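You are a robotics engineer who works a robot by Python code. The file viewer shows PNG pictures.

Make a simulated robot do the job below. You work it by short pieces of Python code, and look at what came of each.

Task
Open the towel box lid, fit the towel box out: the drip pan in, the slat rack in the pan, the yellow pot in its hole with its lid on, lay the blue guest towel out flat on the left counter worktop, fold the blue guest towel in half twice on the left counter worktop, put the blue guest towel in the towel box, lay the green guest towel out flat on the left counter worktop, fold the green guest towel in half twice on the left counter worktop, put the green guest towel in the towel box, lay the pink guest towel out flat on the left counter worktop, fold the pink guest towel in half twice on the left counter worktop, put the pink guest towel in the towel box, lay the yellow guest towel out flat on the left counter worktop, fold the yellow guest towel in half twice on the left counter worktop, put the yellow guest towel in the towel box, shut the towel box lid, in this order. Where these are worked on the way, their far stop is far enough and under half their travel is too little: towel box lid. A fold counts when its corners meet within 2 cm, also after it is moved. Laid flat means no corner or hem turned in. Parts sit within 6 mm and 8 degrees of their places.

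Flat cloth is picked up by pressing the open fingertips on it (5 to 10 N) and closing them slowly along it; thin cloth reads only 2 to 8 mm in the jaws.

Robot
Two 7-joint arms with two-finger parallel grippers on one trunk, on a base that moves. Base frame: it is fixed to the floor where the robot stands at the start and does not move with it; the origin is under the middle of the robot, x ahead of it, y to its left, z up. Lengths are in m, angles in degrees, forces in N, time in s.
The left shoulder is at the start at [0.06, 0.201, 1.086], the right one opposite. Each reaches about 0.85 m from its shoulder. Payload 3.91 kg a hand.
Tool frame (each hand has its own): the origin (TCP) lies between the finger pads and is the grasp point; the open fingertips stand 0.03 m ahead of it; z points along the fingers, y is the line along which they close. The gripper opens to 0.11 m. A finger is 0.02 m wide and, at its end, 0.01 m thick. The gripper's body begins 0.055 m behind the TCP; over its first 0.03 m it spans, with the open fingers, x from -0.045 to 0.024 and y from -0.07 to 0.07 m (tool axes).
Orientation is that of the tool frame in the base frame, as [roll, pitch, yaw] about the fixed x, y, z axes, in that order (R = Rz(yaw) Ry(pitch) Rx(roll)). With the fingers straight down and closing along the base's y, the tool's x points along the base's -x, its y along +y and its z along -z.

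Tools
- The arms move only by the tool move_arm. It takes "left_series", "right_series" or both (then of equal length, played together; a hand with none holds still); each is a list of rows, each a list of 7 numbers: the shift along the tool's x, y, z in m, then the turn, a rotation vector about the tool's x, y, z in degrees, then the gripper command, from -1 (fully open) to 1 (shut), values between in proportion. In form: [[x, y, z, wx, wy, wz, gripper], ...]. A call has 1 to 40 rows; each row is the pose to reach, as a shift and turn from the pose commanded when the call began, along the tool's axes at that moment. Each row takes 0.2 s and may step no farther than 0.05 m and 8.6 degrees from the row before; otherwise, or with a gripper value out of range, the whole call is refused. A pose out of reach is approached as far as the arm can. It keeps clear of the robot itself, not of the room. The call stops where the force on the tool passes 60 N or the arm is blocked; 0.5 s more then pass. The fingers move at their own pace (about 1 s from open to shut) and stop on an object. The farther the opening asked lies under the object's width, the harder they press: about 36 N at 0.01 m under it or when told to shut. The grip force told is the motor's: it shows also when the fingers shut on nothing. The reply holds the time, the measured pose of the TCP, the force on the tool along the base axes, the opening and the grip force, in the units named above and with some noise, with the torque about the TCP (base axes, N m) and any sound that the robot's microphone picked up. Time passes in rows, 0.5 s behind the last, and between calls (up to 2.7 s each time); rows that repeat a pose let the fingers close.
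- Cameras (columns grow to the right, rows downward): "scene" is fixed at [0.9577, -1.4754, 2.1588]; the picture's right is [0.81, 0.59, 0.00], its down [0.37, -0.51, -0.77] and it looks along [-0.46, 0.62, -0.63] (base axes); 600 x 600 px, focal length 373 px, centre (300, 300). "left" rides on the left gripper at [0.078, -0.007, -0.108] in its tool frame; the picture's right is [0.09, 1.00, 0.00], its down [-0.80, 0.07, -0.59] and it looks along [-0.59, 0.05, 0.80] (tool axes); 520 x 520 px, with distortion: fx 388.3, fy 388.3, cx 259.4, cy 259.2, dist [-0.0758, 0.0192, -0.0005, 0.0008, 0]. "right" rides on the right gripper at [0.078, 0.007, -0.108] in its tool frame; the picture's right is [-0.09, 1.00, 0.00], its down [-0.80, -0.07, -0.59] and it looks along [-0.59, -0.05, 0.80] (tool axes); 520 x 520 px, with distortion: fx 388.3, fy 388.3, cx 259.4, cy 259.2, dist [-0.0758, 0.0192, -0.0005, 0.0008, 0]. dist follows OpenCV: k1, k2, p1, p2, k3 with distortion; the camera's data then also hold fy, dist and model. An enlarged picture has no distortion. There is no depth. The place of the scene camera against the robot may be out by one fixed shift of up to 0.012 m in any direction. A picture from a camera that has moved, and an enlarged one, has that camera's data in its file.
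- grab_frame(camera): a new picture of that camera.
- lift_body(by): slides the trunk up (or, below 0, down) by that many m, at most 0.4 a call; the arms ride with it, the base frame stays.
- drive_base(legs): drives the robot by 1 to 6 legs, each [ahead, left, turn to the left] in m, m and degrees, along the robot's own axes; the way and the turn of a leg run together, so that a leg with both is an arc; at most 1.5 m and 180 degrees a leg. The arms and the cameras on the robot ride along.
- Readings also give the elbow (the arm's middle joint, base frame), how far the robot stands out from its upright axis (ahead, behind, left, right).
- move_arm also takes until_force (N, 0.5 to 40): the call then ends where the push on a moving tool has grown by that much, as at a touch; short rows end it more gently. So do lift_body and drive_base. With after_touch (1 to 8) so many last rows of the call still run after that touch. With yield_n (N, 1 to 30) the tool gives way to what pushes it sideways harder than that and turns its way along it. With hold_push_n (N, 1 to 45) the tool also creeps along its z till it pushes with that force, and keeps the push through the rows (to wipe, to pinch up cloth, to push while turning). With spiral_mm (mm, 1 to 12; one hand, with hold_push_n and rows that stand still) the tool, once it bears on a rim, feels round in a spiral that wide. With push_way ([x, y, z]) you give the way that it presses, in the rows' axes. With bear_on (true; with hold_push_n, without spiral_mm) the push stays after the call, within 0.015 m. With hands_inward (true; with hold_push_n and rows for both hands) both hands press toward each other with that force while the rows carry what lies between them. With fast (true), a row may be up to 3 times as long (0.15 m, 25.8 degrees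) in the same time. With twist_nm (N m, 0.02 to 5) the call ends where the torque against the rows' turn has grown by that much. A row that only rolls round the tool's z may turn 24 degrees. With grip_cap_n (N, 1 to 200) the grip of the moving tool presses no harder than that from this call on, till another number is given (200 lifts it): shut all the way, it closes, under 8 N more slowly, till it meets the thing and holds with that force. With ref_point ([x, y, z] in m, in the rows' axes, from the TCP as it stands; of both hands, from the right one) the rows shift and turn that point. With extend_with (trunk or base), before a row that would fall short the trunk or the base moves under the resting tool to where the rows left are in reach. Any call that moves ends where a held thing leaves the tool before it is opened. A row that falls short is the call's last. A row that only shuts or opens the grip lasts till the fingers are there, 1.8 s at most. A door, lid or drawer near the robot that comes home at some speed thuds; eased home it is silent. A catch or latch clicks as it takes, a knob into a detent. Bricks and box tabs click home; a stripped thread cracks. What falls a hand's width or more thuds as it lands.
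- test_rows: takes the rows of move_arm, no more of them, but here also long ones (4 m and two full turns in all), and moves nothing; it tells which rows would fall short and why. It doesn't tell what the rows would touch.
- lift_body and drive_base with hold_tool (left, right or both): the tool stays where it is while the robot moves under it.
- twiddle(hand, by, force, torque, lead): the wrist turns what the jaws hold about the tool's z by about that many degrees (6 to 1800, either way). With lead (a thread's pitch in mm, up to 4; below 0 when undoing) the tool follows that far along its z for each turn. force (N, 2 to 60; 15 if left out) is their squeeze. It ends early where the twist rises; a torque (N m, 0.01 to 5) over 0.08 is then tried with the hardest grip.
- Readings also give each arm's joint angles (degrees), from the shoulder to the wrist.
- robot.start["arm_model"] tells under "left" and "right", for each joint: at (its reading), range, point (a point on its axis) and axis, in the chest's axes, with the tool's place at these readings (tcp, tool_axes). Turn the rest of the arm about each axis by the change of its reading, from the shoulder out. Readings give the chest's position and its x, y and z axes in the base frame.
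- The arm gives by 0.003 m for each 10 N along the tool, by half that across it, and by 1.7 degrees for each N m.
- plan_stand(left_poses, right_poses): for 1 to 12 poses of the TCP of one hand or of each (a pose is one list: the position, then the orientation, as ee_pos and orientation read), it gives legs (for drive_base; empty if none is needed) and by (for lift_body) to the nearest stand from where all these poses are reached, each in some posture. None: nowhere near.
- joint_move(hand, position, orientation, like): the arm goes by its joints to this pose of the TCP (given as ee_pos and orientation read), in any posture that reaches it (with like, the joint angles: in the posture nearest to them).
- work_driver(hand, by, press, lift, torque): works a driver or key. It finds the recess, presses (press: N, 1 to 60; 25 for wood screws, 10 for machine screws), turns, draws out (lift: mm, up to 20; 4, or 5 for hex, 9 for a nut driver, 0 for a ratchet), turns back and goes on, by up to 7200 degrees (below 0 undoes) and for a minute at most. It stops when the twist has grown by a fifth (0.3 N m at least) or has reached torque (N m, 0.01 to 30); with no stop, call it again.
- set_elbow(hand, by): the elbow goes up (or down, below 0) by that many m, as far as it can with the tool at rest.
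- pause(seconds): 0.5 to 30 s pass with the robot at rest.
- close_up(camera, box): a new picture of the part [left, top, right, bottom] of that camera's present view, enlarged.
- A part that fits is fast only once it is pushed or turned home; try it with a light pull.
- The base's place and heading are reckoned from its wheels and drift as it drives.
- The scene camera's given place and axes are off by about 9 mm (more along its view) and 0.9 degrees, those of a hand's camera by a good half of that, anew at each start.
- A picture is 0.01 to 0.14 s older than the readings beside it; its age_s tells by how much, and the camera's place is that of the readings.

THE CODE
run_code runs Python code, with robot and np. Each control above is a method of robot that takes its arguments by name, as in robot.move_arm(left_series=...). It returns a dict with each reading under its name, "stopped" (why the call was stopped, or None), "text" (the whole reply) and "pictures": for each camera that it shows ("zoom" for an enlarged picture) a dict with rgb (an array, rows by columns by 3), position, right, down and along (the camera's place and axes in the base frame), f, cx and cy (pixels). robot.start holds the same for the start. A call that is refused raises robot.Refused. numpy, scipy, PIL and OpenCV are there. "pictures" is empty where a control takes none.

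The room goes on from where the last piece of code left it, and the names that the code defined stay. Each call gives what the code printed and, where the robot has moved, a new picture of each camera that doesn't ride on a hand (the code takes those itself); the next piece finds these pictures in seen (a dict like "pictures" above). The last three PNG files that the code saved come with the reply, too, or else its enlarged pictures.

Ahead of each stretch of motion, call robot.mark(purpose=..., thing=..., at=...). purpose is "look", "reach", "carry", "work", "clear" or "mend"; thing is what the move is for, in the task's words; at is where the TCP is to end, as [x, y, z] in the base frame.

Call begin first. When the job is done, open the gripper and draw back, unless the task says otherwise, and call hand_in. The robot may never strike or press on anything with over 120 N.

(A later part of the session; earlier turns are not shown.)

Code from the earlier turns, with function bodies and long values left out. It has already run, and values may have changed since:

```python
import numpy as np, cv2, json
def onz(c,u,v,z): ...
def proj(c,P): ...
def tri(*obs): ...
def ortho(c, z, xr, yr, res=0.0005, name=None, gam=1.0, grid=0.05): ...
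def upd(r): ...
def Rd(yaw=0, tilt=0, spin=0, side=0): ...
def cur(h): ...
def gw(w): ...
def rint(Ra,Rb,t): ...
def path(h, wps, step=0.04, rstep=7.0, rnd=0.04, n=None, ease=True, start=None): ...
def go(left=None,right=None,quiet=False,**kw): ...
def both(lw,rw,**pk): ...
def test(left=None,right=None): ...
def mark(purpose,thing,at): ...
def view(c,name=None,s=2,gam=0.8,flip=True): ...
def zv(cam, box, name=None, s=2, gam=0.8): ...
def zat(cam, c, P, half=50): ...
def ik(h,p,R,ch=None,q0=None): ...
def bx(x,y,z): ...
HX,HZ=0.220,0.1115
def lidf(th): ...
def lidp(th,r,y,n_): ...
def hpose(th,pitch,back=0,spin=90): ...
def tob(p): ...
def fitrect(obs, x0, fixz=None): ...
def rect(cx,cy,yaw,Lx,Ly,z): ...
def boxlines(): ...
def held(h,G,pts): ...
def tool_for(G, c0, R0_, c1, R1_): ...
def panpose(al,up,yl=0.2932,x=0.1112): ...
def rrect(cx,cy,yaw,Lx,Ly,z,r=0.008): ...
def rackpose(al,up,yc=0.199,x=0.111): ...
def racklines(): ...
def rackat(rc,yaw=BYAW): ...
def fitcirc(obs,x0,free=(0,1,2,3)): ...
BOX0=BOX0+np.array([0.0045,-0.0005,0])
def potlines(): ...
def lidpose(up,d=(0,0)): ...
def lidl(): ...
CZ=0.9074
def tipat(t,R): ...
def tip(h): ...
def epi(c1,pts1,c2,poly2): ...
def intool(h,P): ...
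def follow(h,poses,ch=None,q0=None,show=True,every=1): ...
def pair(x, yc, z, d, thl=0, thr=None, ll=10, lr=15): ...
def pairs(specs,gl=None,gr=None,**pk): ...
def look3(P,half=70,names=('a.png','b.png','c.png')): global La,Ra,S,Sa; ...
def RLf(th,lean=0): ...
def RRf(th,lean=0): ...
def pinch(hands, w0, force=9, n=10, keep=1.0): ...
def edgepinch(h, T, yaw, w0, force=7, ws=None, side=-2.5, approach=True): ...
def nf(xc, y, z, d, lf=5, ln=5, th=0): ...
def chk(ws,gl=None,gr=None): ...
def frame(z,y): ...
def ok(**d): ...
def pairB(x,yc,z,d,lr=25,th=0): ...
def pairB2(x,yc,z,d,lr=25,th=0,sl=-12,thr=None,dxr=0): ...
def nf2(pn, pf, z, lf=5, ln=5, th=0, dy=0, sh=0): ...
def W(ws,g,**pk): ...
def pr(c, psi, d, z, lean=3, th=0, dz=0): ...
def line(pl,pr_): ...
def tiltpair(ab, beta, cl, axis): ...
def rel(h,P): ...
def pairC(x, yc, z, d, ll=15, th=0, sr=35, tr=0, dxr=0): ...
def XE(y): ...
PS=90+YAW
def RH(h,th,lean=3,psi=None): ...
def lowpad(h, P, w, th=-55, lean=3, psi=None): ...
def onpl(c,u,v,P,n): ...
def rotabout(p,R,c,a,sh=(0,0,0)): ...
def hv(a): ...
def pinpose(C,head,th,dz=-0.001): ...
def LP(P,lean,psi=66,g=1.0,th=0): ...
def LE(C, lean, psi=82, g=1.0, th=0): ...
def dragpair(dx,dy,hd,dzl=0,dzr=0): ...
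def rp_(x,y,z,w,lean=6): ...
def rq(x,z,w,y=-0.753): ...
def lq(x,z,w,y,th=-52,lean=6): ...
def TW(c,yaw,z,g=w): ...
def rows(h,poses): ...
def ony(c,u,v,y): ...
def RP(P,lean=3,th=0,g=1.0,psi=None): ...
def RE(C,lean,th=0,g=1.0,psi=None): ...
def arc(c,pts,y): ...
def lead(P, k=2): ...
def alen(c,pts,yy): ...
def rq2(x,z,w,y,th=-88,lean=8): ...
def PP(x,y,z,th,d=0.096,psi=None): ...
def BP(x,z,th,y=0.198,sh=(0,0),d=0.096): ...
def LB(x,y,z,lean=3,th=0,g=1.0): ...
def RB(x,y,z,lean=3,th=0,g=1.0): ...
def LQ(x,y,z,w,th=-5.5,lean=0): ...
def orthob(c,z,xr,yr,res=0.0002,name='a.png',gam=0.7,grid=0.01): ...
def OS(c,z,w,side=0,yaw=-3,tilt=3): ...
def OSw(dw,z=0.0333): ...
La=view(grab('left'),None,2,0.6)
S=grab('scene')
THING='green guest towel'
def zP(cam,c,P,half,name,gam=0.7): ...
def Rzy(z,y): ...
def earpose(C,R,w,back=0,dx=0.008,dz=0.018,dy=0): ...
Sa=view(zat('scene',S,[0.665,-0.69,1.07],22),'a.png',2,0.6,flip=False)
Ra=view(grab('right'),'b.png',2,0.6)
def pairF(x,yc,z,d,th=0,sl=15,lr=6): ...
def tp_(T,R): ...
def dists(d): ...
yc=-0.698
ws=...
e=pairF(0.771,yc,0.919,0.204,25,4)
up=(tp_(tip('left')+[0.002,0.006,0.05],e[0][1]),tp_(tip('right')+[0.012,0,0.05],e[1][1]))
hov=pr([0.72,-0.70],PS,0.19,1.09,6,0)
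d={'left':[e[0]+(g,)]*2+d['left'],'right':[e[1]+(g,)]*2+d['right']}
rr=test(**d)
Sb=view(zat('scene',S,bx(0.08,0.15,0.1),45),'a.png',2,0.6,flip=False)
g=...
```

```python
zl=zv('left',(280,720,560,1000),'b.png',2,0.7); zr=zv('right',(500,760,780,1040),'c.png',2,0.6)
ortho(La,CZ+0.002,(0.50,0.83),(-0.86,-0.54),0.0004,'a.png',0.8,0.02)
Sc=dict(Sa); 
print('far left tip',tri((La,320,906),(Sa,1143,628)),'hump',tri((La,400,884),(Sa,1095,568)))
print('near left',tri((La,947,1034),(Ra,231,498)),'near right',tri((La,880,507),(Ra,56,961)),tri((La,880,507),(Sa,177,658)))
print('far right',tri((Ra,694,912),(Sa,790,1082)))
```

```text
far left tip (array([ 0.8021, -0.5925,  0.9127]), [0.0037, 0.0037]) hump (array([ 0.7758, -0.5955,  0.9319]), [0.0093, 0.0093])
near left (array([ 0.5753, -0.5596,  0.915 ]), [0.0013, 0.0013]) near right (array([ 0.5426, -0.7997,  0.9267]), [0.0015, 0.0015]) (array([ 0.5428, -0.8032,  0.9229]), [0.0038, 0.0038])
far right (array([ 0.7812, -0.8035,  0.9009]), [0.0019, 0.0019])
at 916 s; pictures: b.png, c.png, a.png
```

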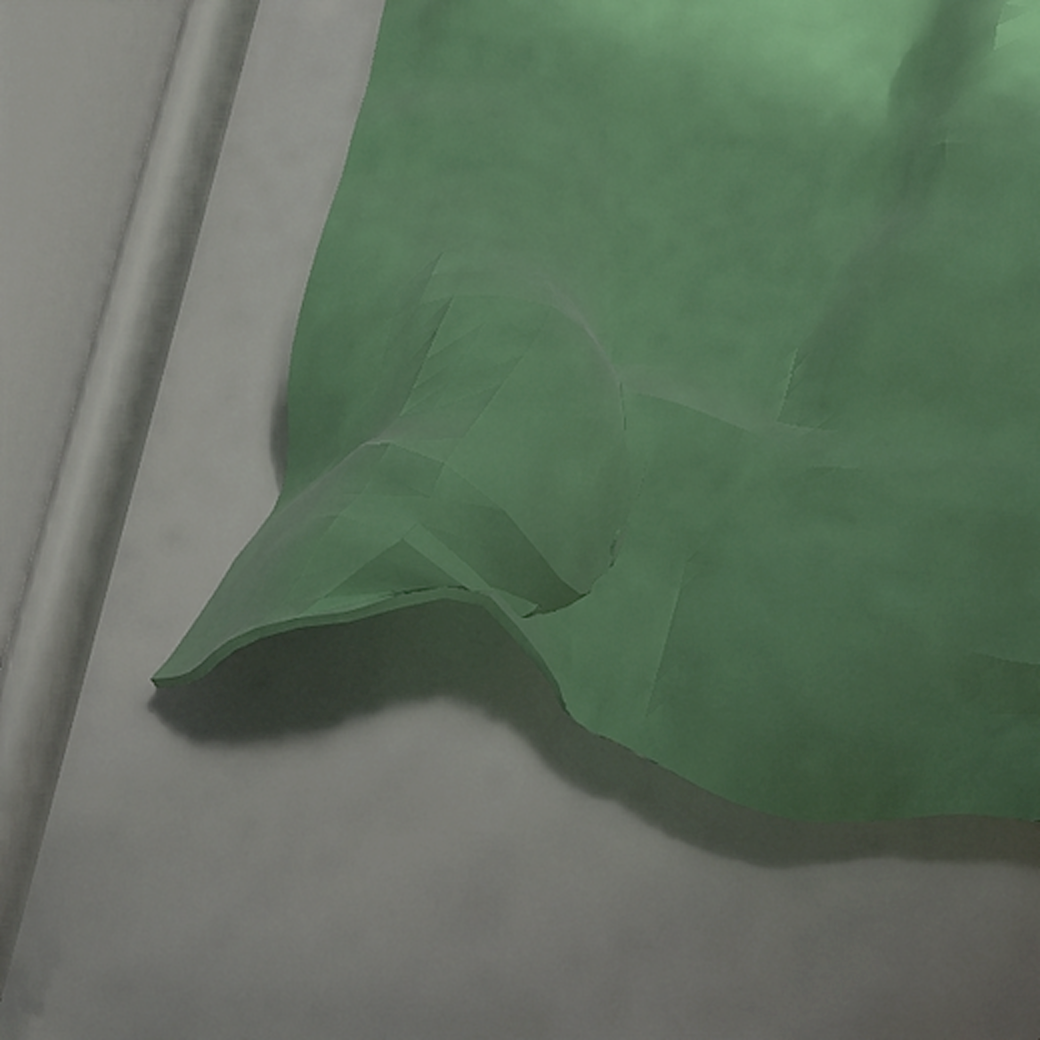

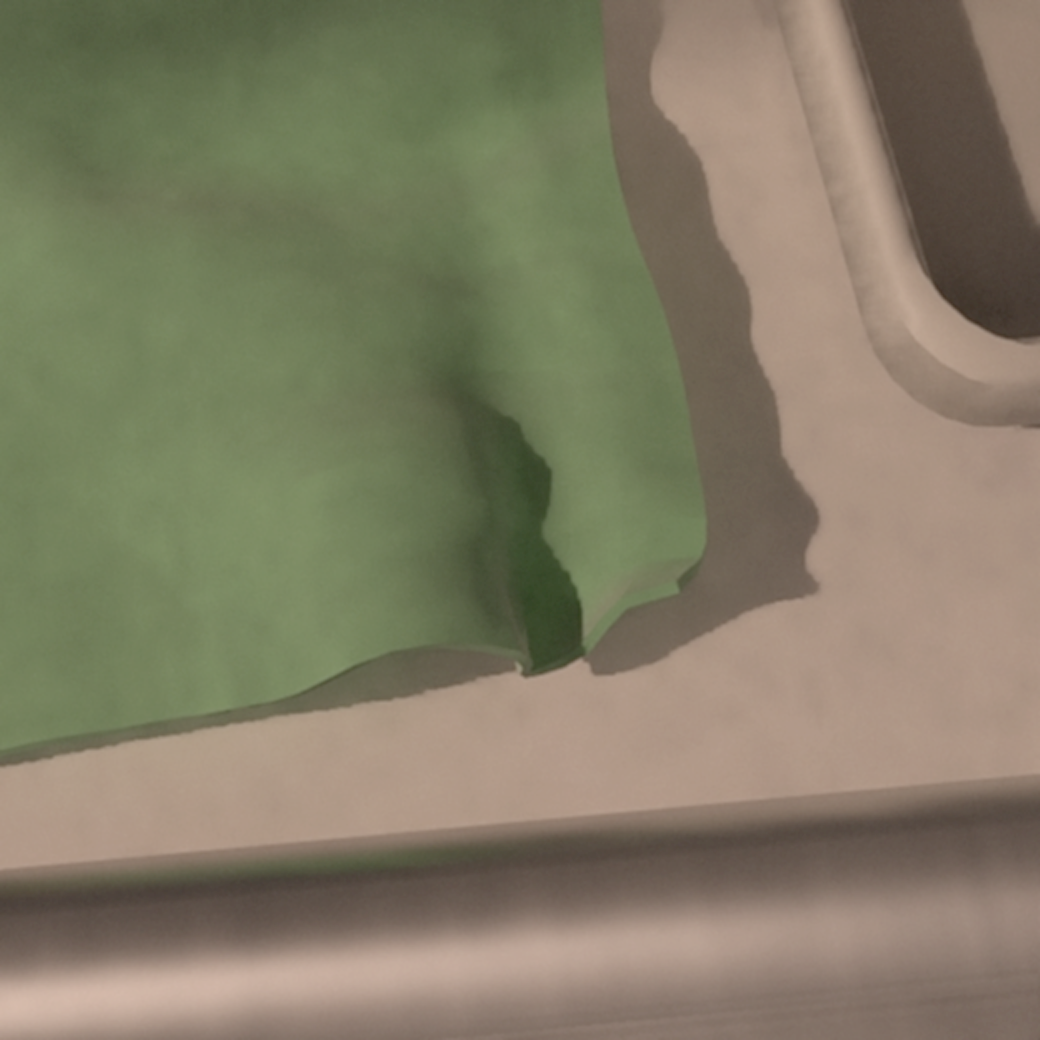

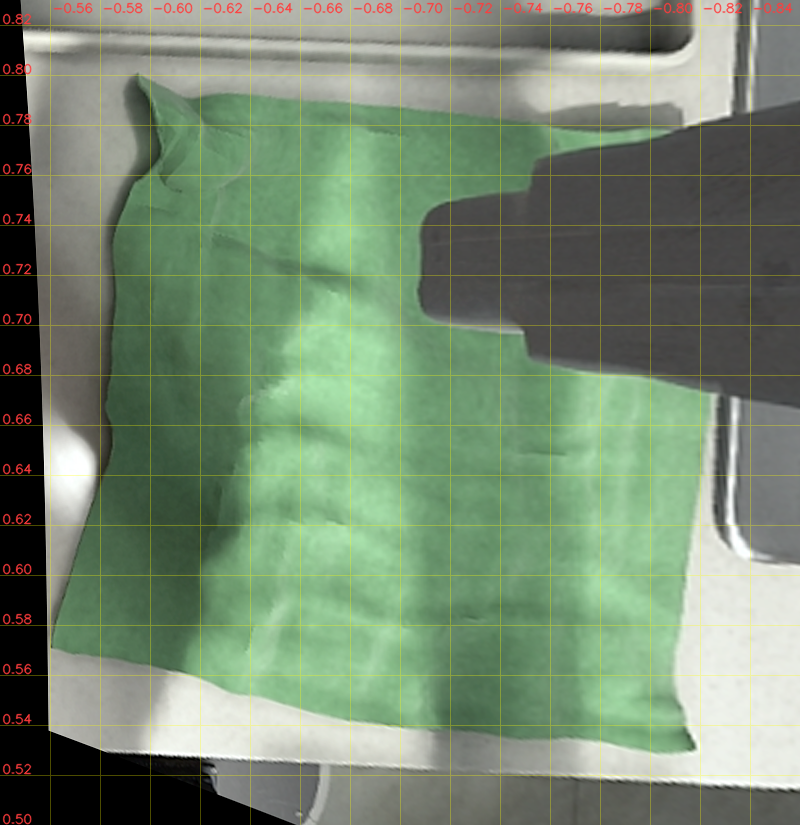

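```python
g=gw(0.007)
RLp=Rd(-137,0); RRp=Rd(PS,0)
lw=[tp_([0.757,-0.620,0.96],RLp)+(g,),tp_([0.764,-0.613,0.925],RLp)+(g,)]
rw=[tp_([0.747,-0.790,0.96],RRp)+(g,),tp_([0.752,-0.793,0.925],RRp)+(g,)]
d=both(lw,rw,step=0.035,rnd=0.02); rr=test(**d)
if 'every row' in rr['text']:
    mark('reach',THING,lw[-1][0]); go(**d,quiet=True)
    d=both([tp_([0.777,-0.601,0.9135],RLp)+(g,)],[tp_([0.765,-0.799,0.9135],RRp)+(g,)],step=0.005)
    mark('work',THING,d['left'][-1][0]); go(**d)
    look3([0.76,-0.70,0.92],45); zl=zv('left',(330,480,730,880),'b.png',2,0.7); zr=zv('right',(330,500,730,900),'c.png',2,0.6)
```

```text
every row is in reach
t=919.9 stop=None
 l p=[0.7773, -0.601, 0.9435] o=[-179.9, 0.0, 43.3] F=[-0.2, 0.1, 0.5] M=[-0.01, -0.03, 0.01] w=0.0061 gf=0.1 q=[-38.8, 66.3, -68.9, 80.0, -136.4, -65.1, 18.7]
 r p=[0.7647, -0.7988, 0.9442] o=[-180.0, 0.1, -92.1] F=[0.2, 0.5, -0.1] M=[-0.08, 0.04, -0.01] w=0.0061 gf=0.0 q=[-40.9, 61.9, -34.0, 70.6, 12.6, 60.5, -75.8]
  >> left joints allow a turn about the tool's z of: [200.0, -20.0] | right joints allow a turn about the tool's z of: [10.0, -130.0]
at 920 s; pictures: scene, a.png, b.png, c.png
```

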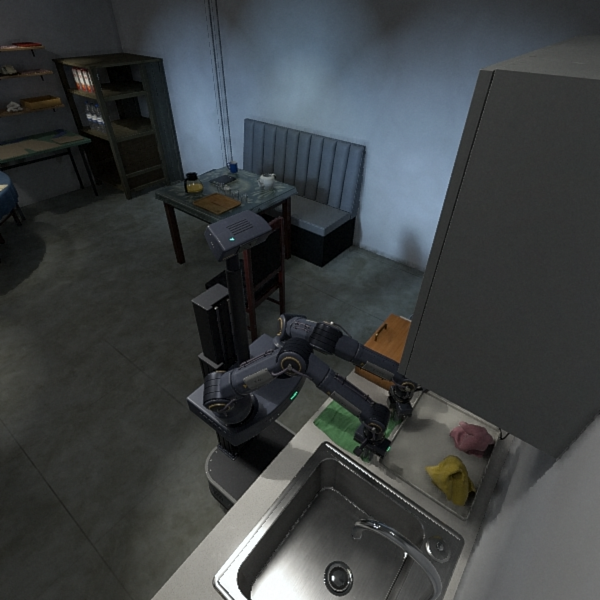

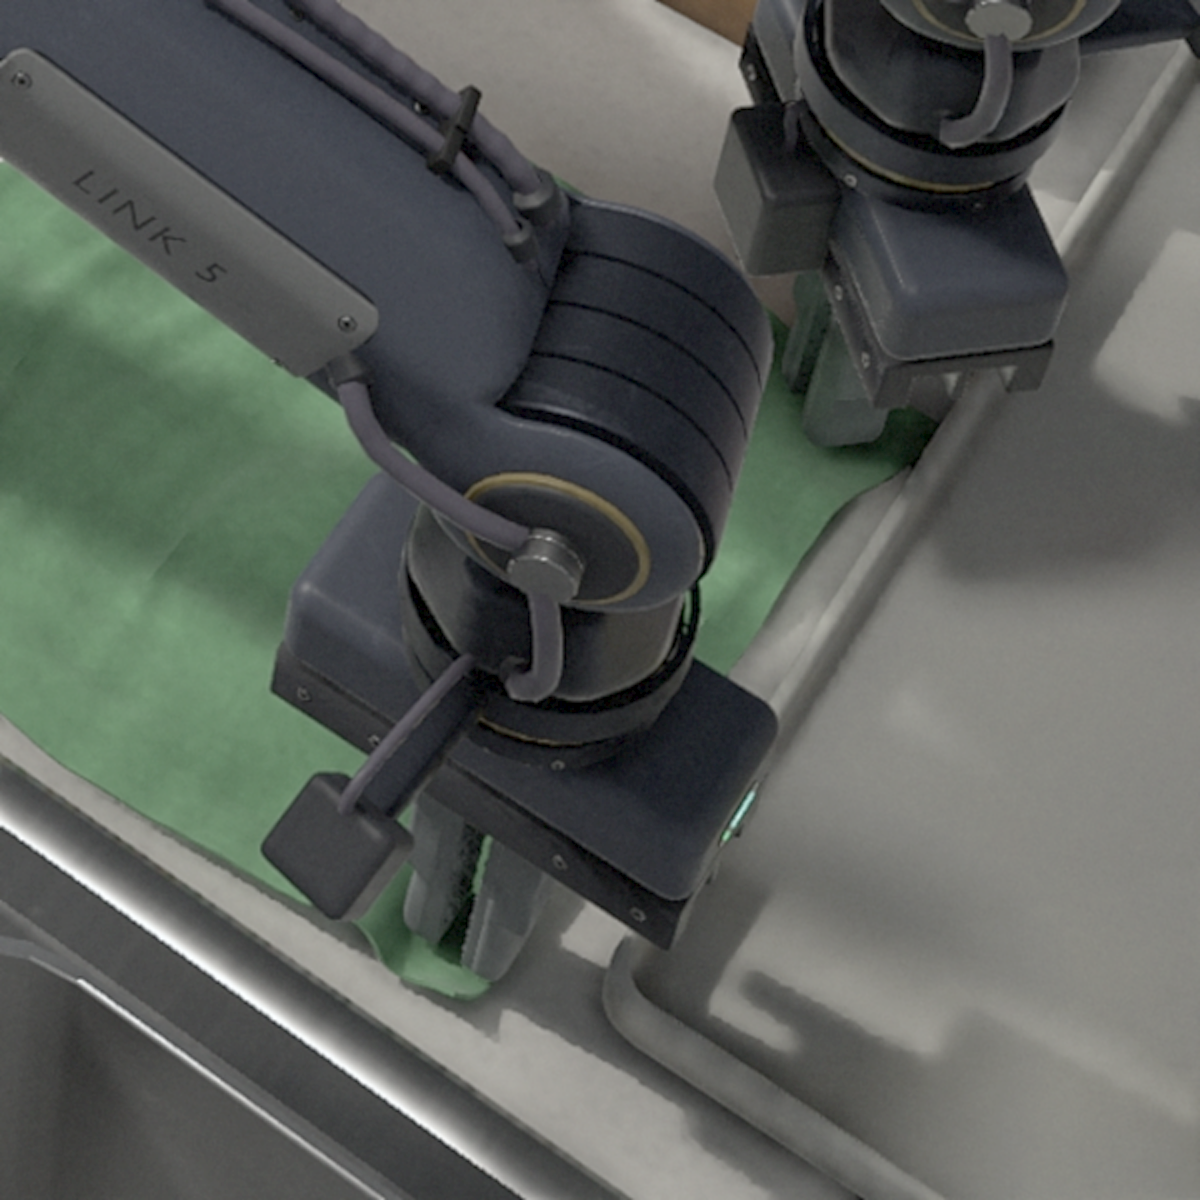

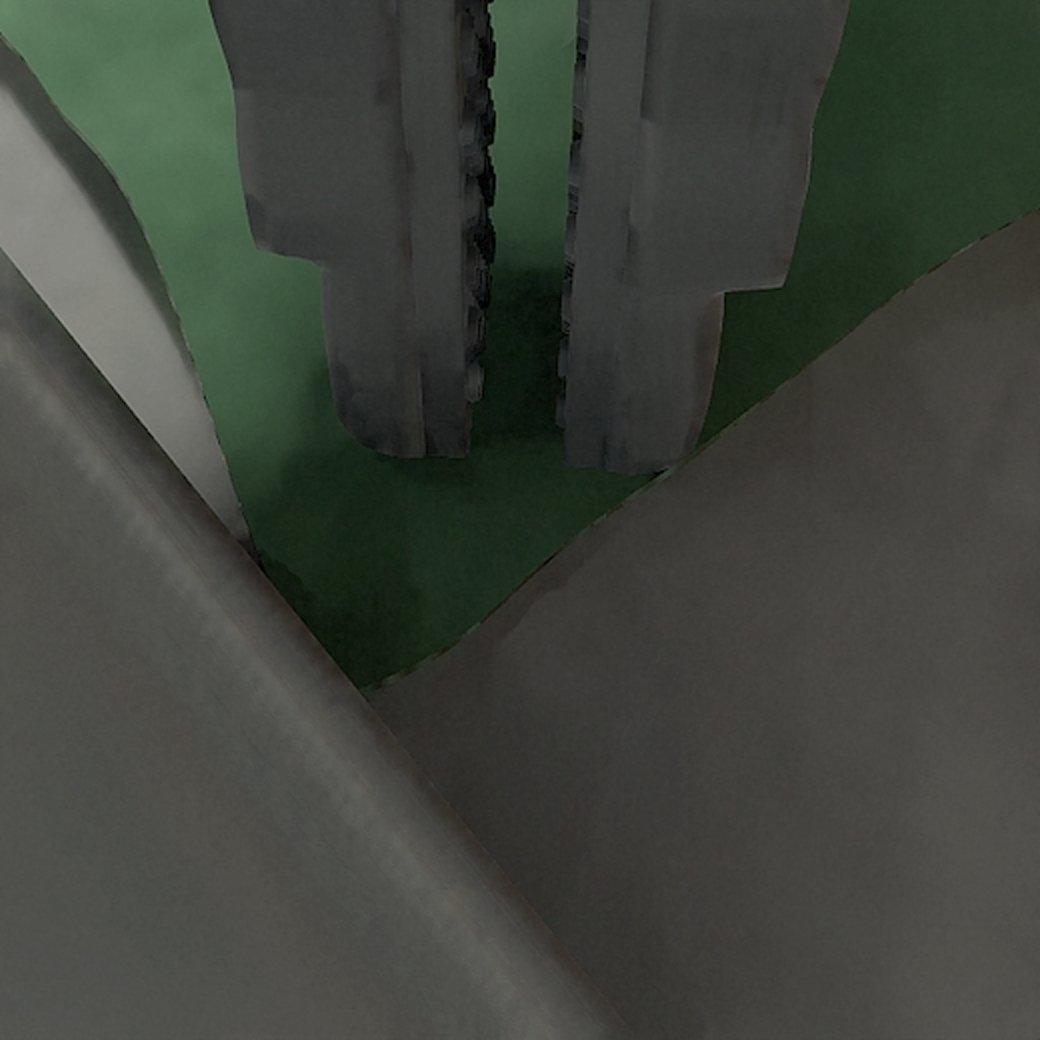

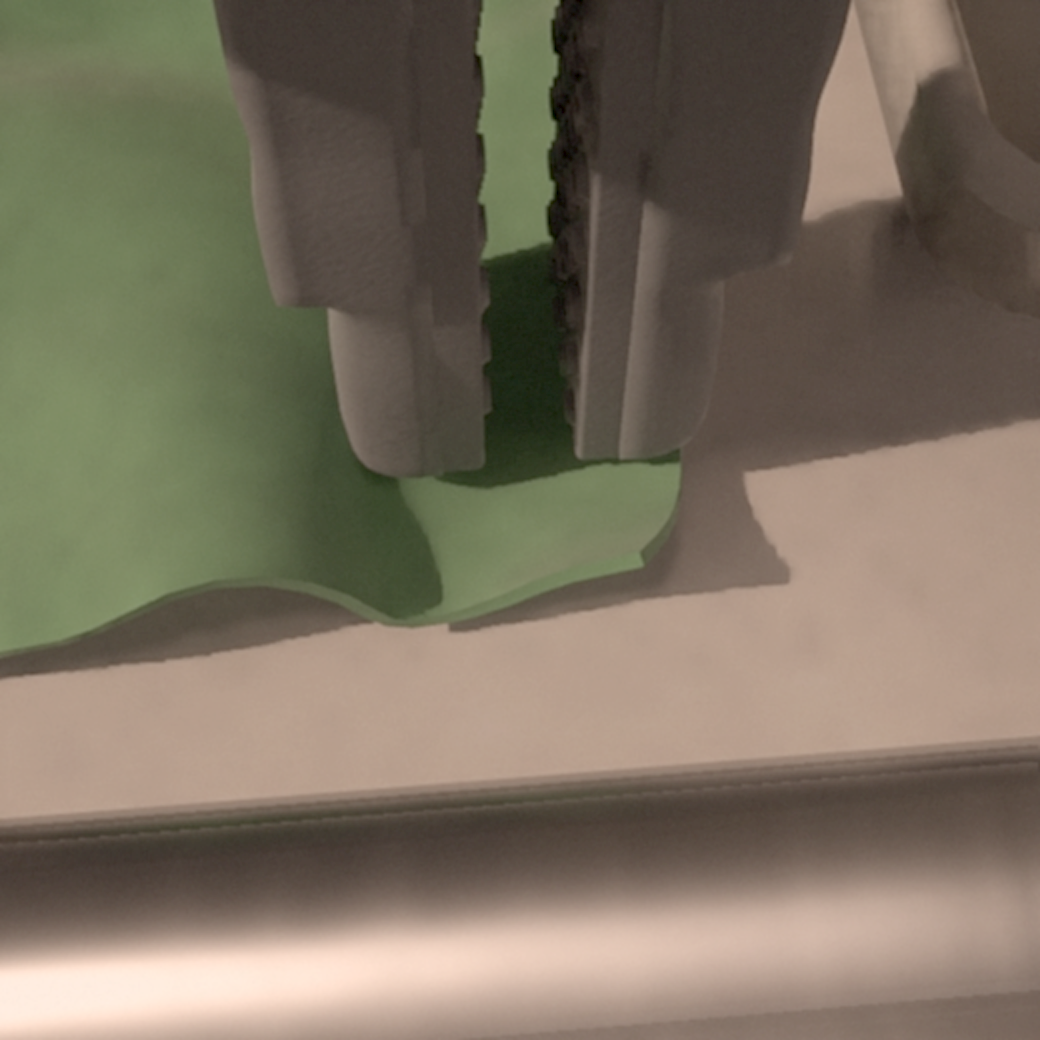

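```python
d=both([tp_([0.777,-0.601,0.9125],RLp)+(g,),tp_([0.777,-0.601,0.9115],RLp)+(g,)],[tp_([0.764,-0.810,0.9145],RRp)+(g,),tp_([0.764,-0.811,0.912],RRp)+(g,)],step=0.004,rnd=0)
mark('work',THING,d['right'][-1][0]); go(**d); upd(robot.pause(seconds=10))
zr=zv('right',(330,500,730,900),'c.png',2,0.6)
# plan the reopening of the lid while the corners set
print(HX,HZ,BOX0,lidp(0,0.1953,0.1557,0.0424))
def eposeR(th,back=0,r=0.16,lean=25,flip=False,yy=0.0):
    e,n,a=lidf(th); l=np.radians(lean); zt=a*np.cos(l)-e*np.sin(l); nn=-n if flip else n
    R=np.stack([np.cross(nn,zt),nn,zt],1)
    return lidp(th,r,yy,0.0055)-zt*(0.006+back),R
for flip in (False,True):
    q=None
    for th in (30,60,100):
        p,R=eposeR(th,flip=flip); q,e_,pts=ik('right',p,R,q0=q); print(flip,th,p.round(3),'cam',(p+R@[0.078,0,-0.108]).round(3),q.round(),round(e_,1),'elbow',pts[3].round(2))
for sp in (90,-90):
    q=None
    for th in (0,30):
        p,R=hpose(th,58,0,sp); q,e_,pts=ik('left',p,R,q0=q); print(sp,th,p.round(3),'cam',(p+R@[0.078,0,-0.108]).round(3),q.round(),round(e_,1))
```

```text
t=921.2 stop=None
 l p=[0.7777, -0.6004, 0.9421] o=[-179.9, 0.0, 43.3] F=[-0.3, -0.2, 0.7] M=[0.02, -0.04, 0.01] w=0.0061 gf=0.0 q=[-38.6, 66.4, -68.8, 79.9, -136.3, -64.9, 18.7]
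 r p=[0.7642, -0.81, 0.9422] o=[-180.0, 0.1, -92.1] F=[0.6, 0.8, -0.1] M=[-0.11, 0.11, -0.01] w=0.0061 gf=0.1 q=[-40.1, 61.1, -33.9, 71.9, 12.2, 59.6, -76.8]
  >> left joints allow a turn about the tool's z of: [200.0, -160.0] | right joints allow a turn about the tool's z of: [20.0, -130.0]
0.22 0.1115 [ 0.5463 -0.4961  0.9074] [ 0.5771 -0.3415  1.0613]
False 30 [ 0.628 -0.505  1.105] cam [ 0.525 -0.566  1.163] [-64.  50. -20. 103. 146.  38. -37.] 0.0 elbow [ 0.39 -0.84  1.37]
False 60 [ 0.689 -0.507  1.162] cam [ 0.629 -0.57   1.263] [-64.  52. -36.  81.  97.  43.  45.] 0.0 elbow [ 0.39 -0.83  1.36]
False 100 [ 0.8   -0.511  1.178] cam [ 0.817 -0.577  1.293] [-41.  75. -42.  26.  85.  74. 113.] 0.0 elbow [ 0.52 -0.81  1.24]
True 30 [ 0.628 -0.505  1.105] cam [ 0.645 -0.636  1.092] [-38.  49.  13. 103. -20. -28. -71.] 0.0 elbow [ 0.47 -0.91  1.35]
True 60 [ 0.689 -0.507  1.162] cam [ 0.697 -0.638  1.141] [-19.  53.  40.  81.  -9.  11. -71.] 0.0 elbow [ 0.52 -0.97  1.31]
True 100 [ 0.8   -0.511  1.178] cam [ 0.79  -0.642  1.153] [-25.  75.  43.  25.  -0.  62. -53.] 0.0 elbow [ 0.57 -0.89  1.21]
90 0 [ 0.569 -0.341  1.075] cam [ 0.508 -0.417  1.166] [ -81.   14. -135.  117. -144.  -43. -169.] 0.0
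90 30 [ 0.616 -0.343  1.167] cam [ 0.556 -0.419  1.258] [ -77.   18. -127.  101. -149.  -56. -153.] 0.0
-90 0 [ 0.569 -0.341  1.075] cam [ 0.514 -0.261  1.166] [ -44.   35. -119.  117. -116.  -64.  -11.] 0.0
-90 30 [ 0.616 -0.343  1.167] cam [ 0.562 -0.263  1.258] [ -47.   39. -124.  101. -120.  -76.    7.] 0.0
at 931 s; pictures: scene, c.png
```

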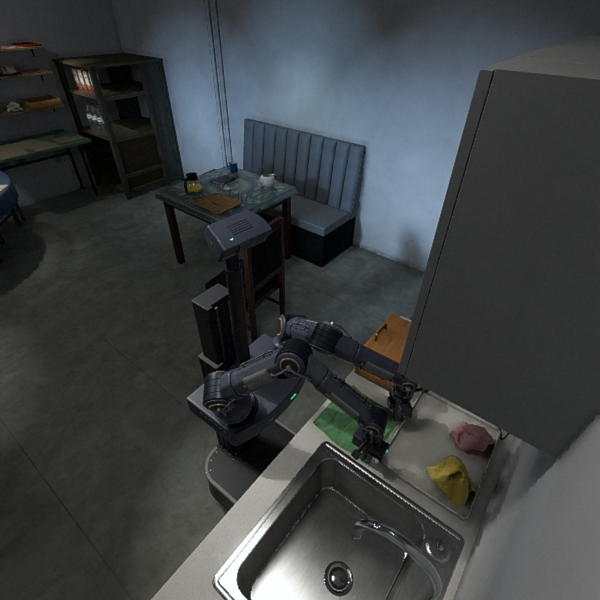

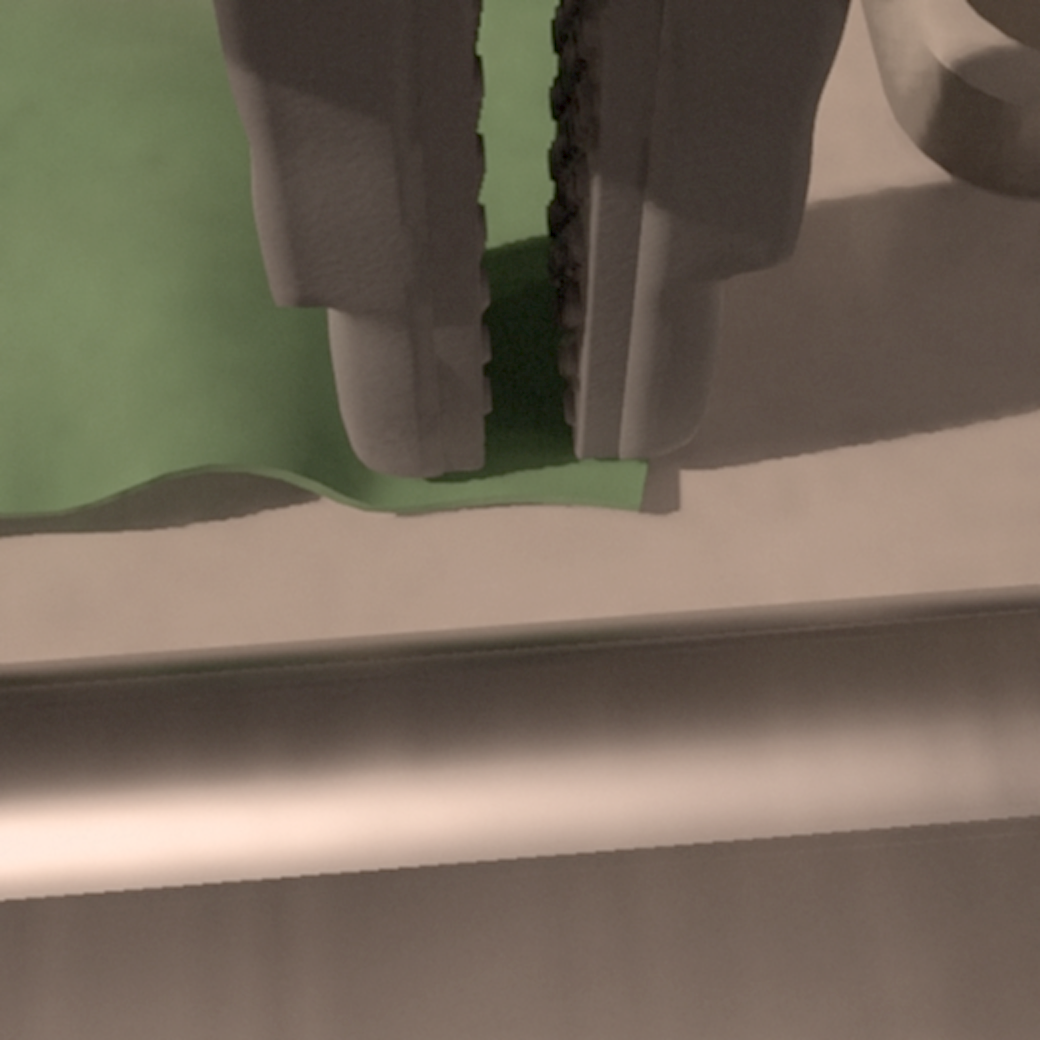

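```python
pl,Rl=cur('left'); pr0,Rr0=cur('right')
ph,Rh=hpose(0,58,0.09,-90); gh=gw(0.035)
lw=[(pl+[-0.005,0,0.06],Rl,g),tp_([0.70,-0.56,1.10],Rd(-110,0))+(gh,),tp_([0.58,-0.42,1.14],rint(Rd(-110,0),Rh,0.7))+(gh,),(ph,Rh,gh)]
Rn=RH('right',0,22)
rw=[(pr0+[-0.005,0,0.05],Rr0,g),tp_([0.66,-0.79,1.02],Rn)+(g,),tp_([0.585,-0.785,1.01],Rn)+(g,)]
d=both(lw,rw); rr=test(**d)
if 'every row' in rr['text']:
    mark('mend','towel box lid',ph); go(**d); look3([0.65,-0.62,0.95],62)
```

```text
every row is in reach
t=935.0 stop=None
 l p=[0.5208, -0.3387, 1.151] o=[148.2, 0.1, 87.6] F=[0.1, 0.3, 0.6] M=[-0.02, 0.05, 0.0] w=0.0346 gf=0.2 q=[-62.9, 32.3, -142.7, 112.1, -130.4, -73.2, -2.3]
 r p=[0.5848, -0.7956, 1.0379] o=[-179.9, 22.0, -92.1] F=[0.4, 0.6, -0.6] M=[-0.07, 0.07, 0.02] w=0.0061 gf=0.1 q=[-52.2, 24.8, -31.1, 112.7, 19.9, 46.5, -80.3]
  >> left joints allow a turn about the tool's z of: [170.0, -190.0] | right joints allow a turn about the tool's z of: [290.0, -160.0]
at 935 s; pictures: scene, a.png, b.png, c.png
```

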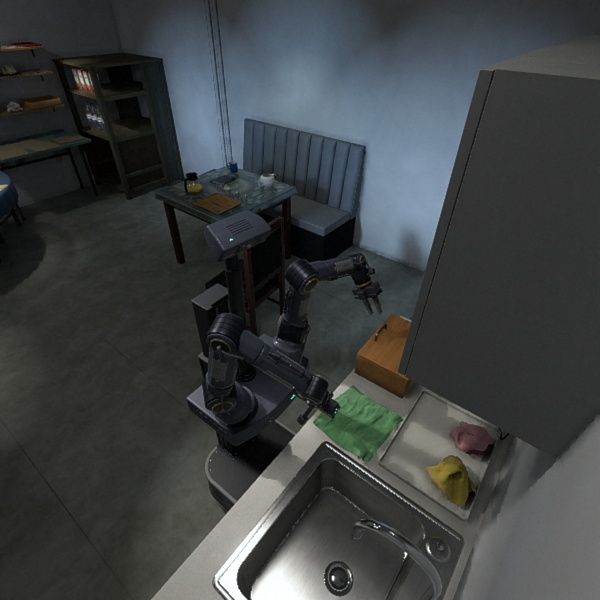

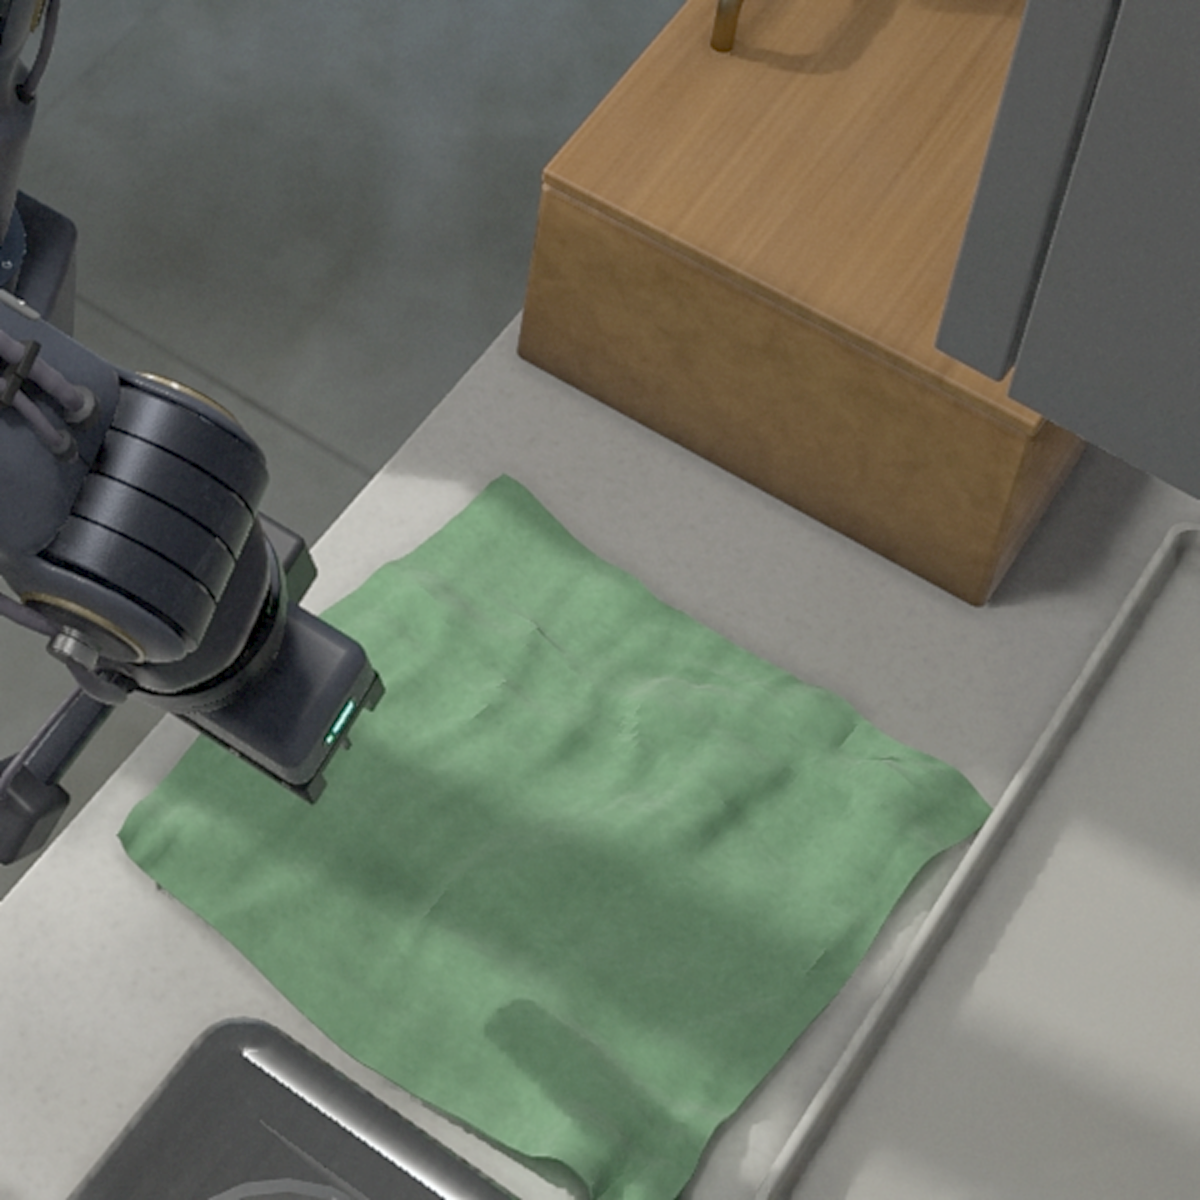

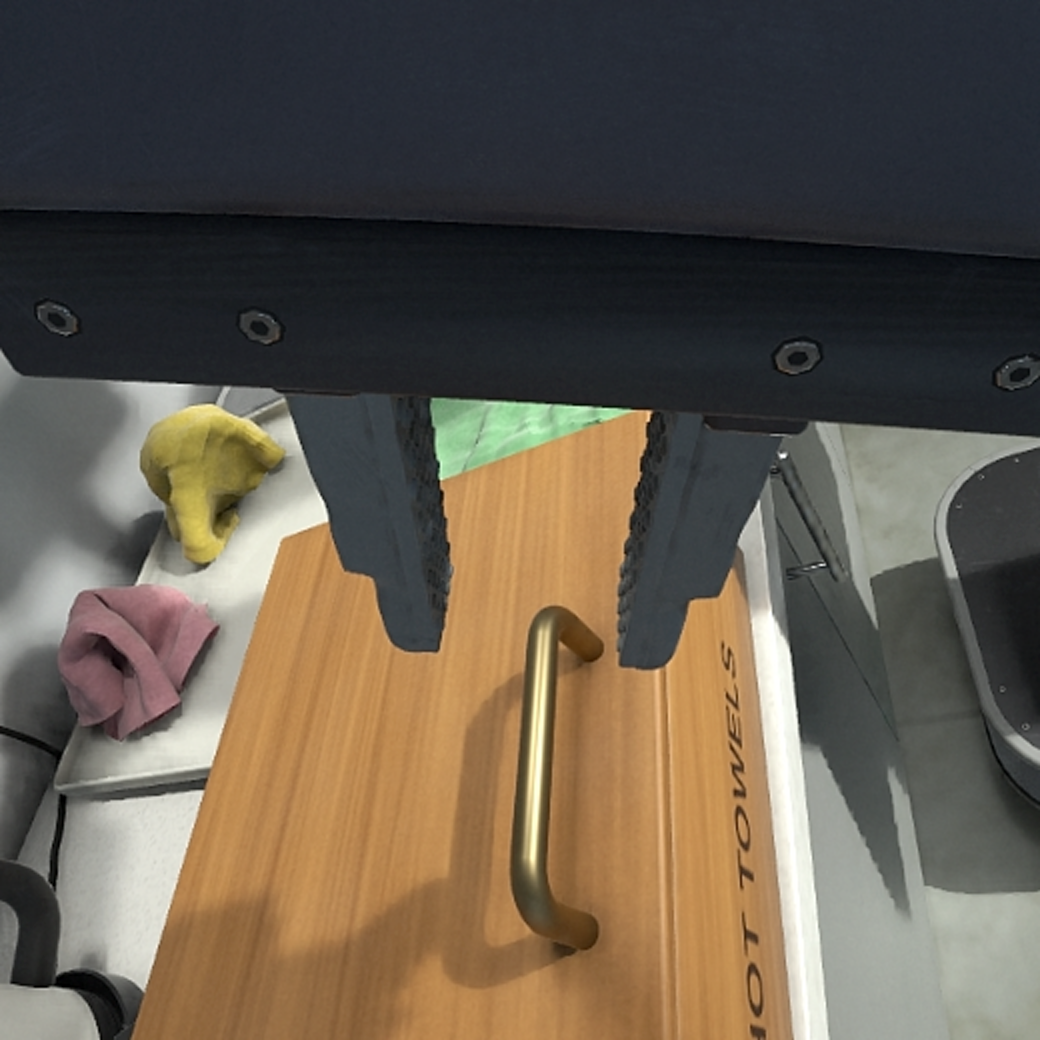

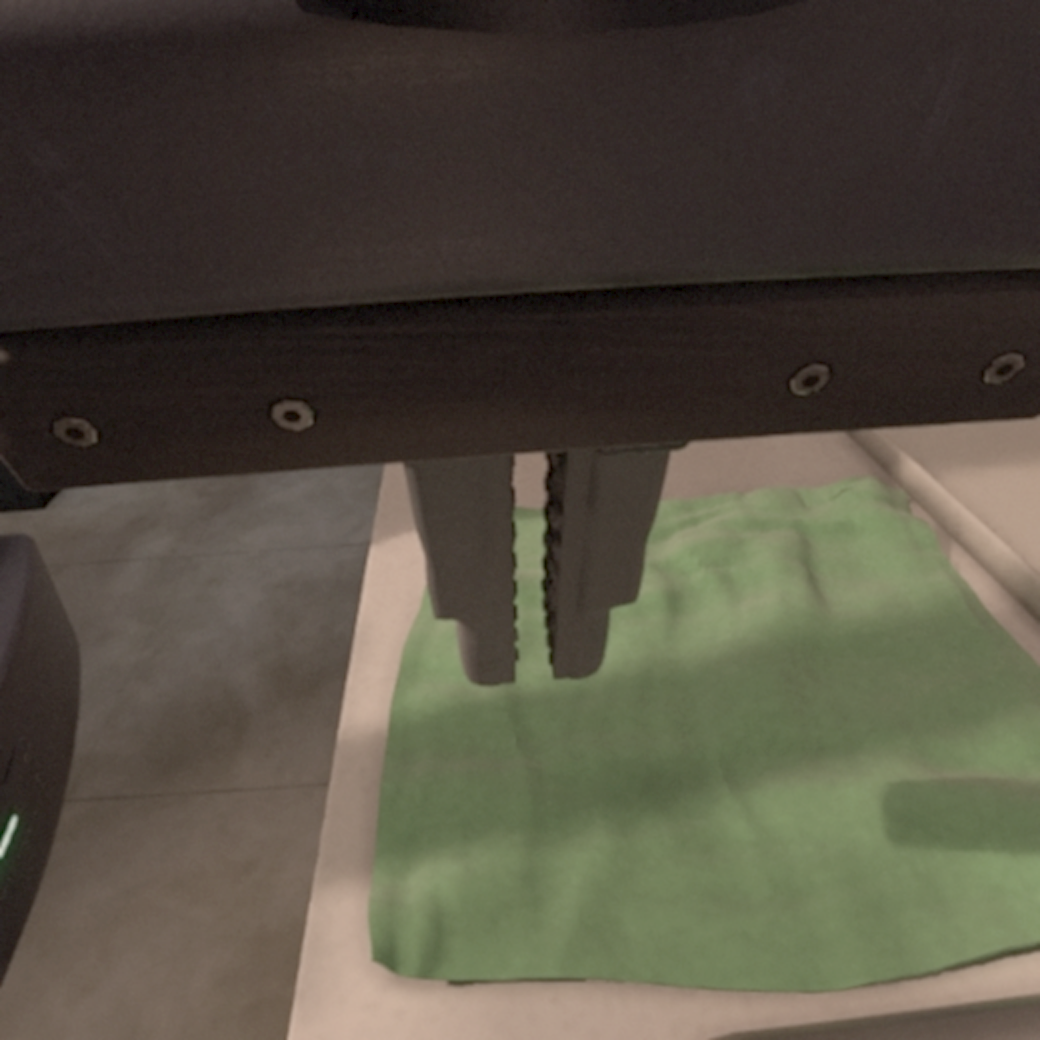

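```python
zl=zv('left',(240,380,760,900),'b.png',2,0.8); zl2=zv('left',(480,760,760,1040),'a.png',2,0.8)
zt_=CZ+0.1115+0.011
for nm,uv in (('rear right',(282,540)),('right edge',(440,479)),('right edge',(640,409)),('rear edge',(135,1038)),('front edge',(654,700)),('front edge',(668,1038)),('foot1',(592,650)),('foot2',(585,932))):
    print(nm,tob(onz(La,*uv,zt_)).round(4))
for uv in ((542,660),(531,860)): print('bar',tob(onz(La,*uv,CZ+0.1115+0.0424)).round(4))
for uv in ((518,355),(983,604)): print('scene foot',tob(onz(Sa,*uv,CZ)).round(4))
print('near right',tri((Ra,373,960),(Sa,118,834)))
```

```text
rear right [0.2119 0.0075 0.1225]
right edge [0.1061 0.0031 0.1225]
right edge [0.0026 0.0027 0.1225]
rear edge [0.2075 0.2372 0.1225]
front edge [-0.0013  0.1321  0.1225]
front edge [-0.0044  0.2236  0.1225]
foot1 [0.0214 0.11   0.1225]
foot2 [0.0202 0.1988 0.1225]
bar [0.0216 0.1284 0.1539]
bar [0.0202 0.1865 0.1539]
scene foot [ 0.0016 -0.0002  0.    ]
scene foot [0.2207 0.0086 0.    ]
near right (array([ 0.5387, -0.7901,  0.9028]), [0.0029, 0.0029])
at 935 s; pictures: b.png, a.png
```

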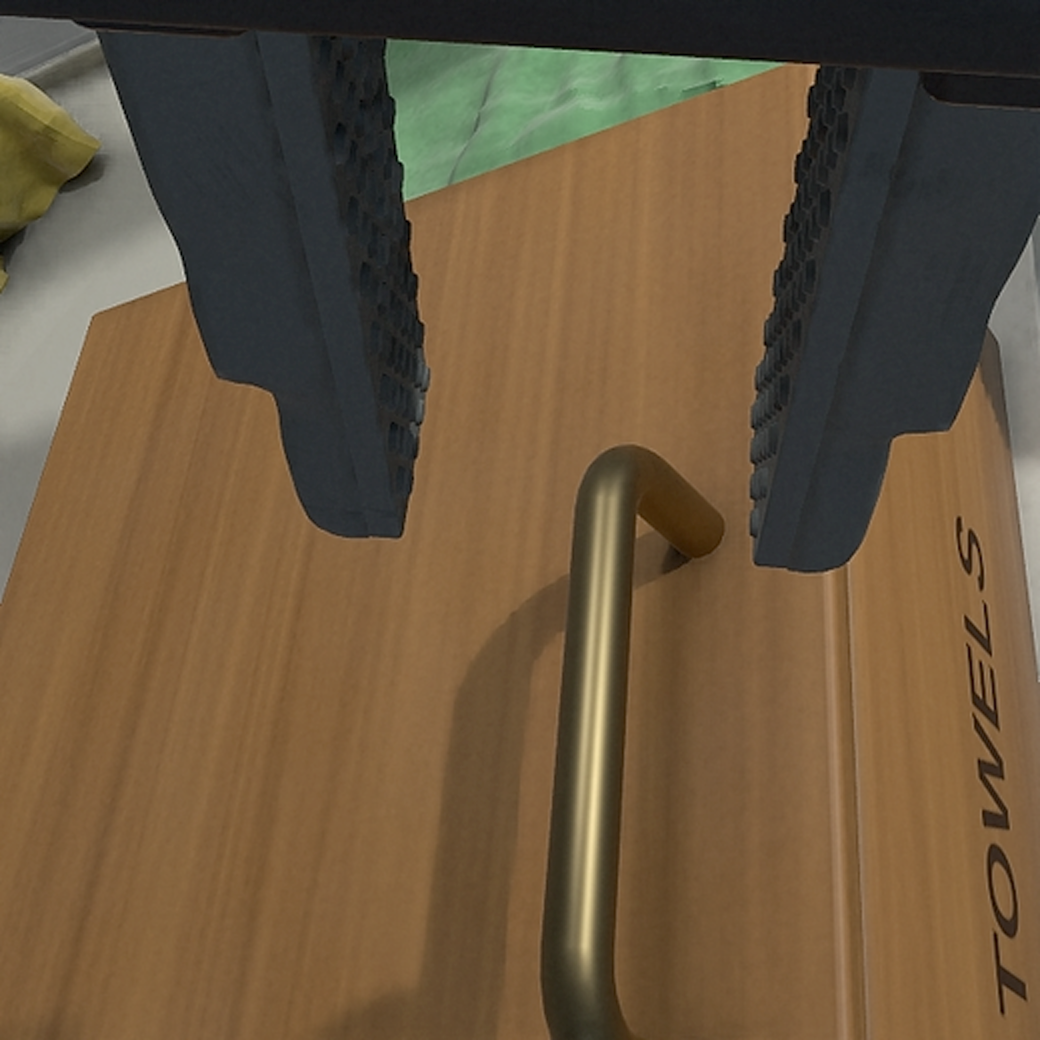

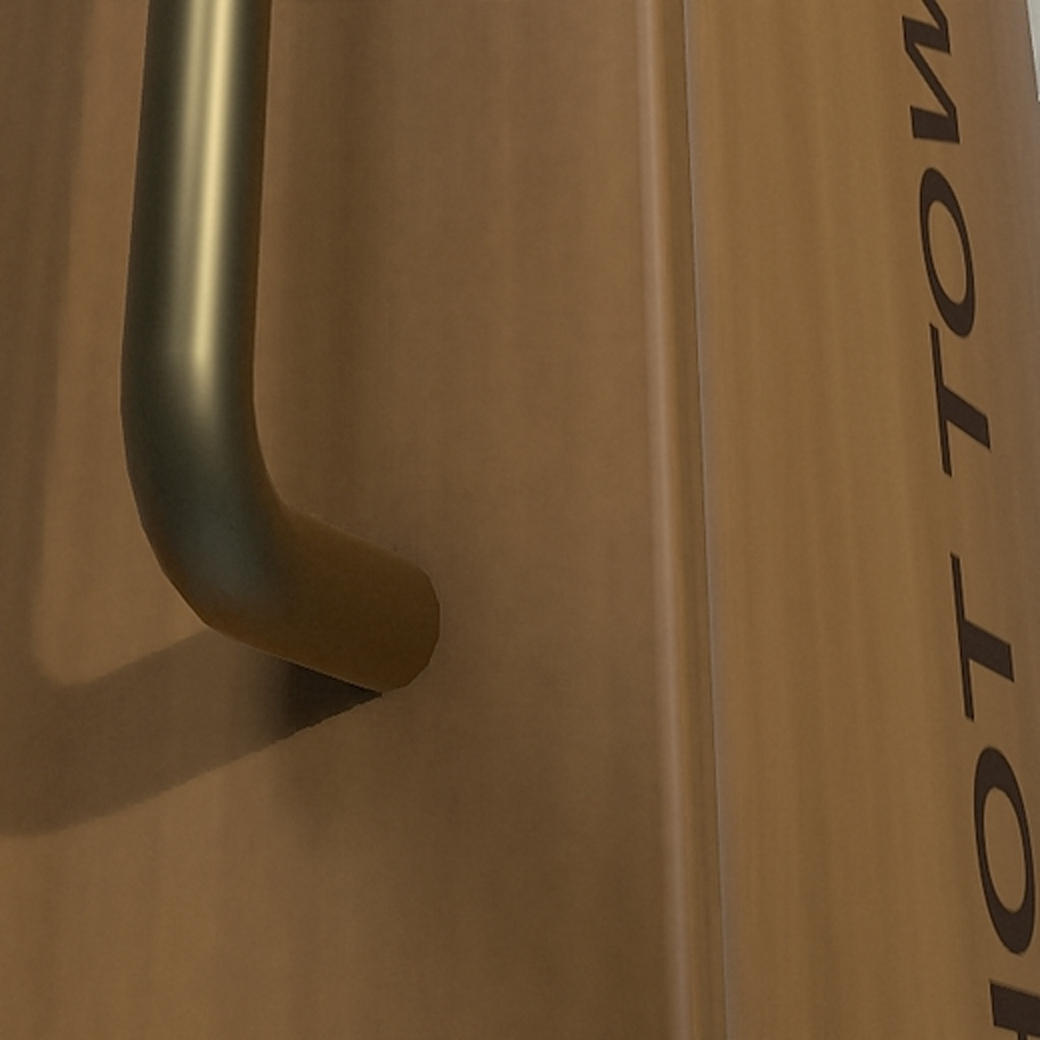

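```python
BOX0=bx(-0.0004,0.0005,0); BYAW=-1.0; print(BOX0,lidp(0,0.1953,0.1557,0.0424))
Rn=RH('right',0,0)
ph,Rh=hpose(0,58,0,-90)
d=both([(hpose(0,58,0.03,-90)[0],Rh,gh),(ph,Rh,gh)],[tp_([0.570,-0.783,0.945],Rn)+(g,),tp_([0.566,-0.785,0.918],Rn)+(g,)],step=0.025,rnd=0.015)
rr=test(**d)
if 'every row' in rr['text']:
    mark('mend','towel box lid',ph); go(**d,quiet=True)
    Pr=path('right',[tp_([0.549,-0.792,0.9150],Rn)+(g,),tp_([0.547,-0.793,0.9122],Rn)+(g,)],step=0.006,rnd=0.002)
    mark('work',THING,Pr[-1][0]); go(left=[(ph,Rh,gw(0.013))],right=Pr)
    zl=zv('left',(330,480,730,880),'b.png',2,0.7); zr=zv('right',(330,500,730,900),'c.png',2,0.6)
```

```text
[ 0.5459 -0.4956  0.9074] [ 0.5733 -0.3403  1.0613]
every row is in reach
t=938.3 stop=None
 l p=[0.565, -0.3395, 1.0741] o=[148.1, 0.1, 89.3] F=[0.0, 0.2, 0.1] M=[-0.02, 0.0, -0.01] w=0.0126 gf=0.0 q=[-56.2, 25.5, -122.3, 118.1, -126.0, -53.0, -2.4]
 r p=[0.5469, -0.7917, 0.9424] o=[-180.0, 0.0, -92.1] F=[0.3, 0.6, 0.1] M=[-0.1, 0.07, 0.0] w=0.0061 gf=0.1 q=[-64.7, 42.4, -34.9, 117.0, 10.3, 38.6, -63.7]
  >> left joints allow a turn about the tool's z of: [190.0, -190.0] | right joints allow a turn about the tool's z of: [240.0, -170.0]
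at 938 s; pictures: scene, b.png, c.png
```

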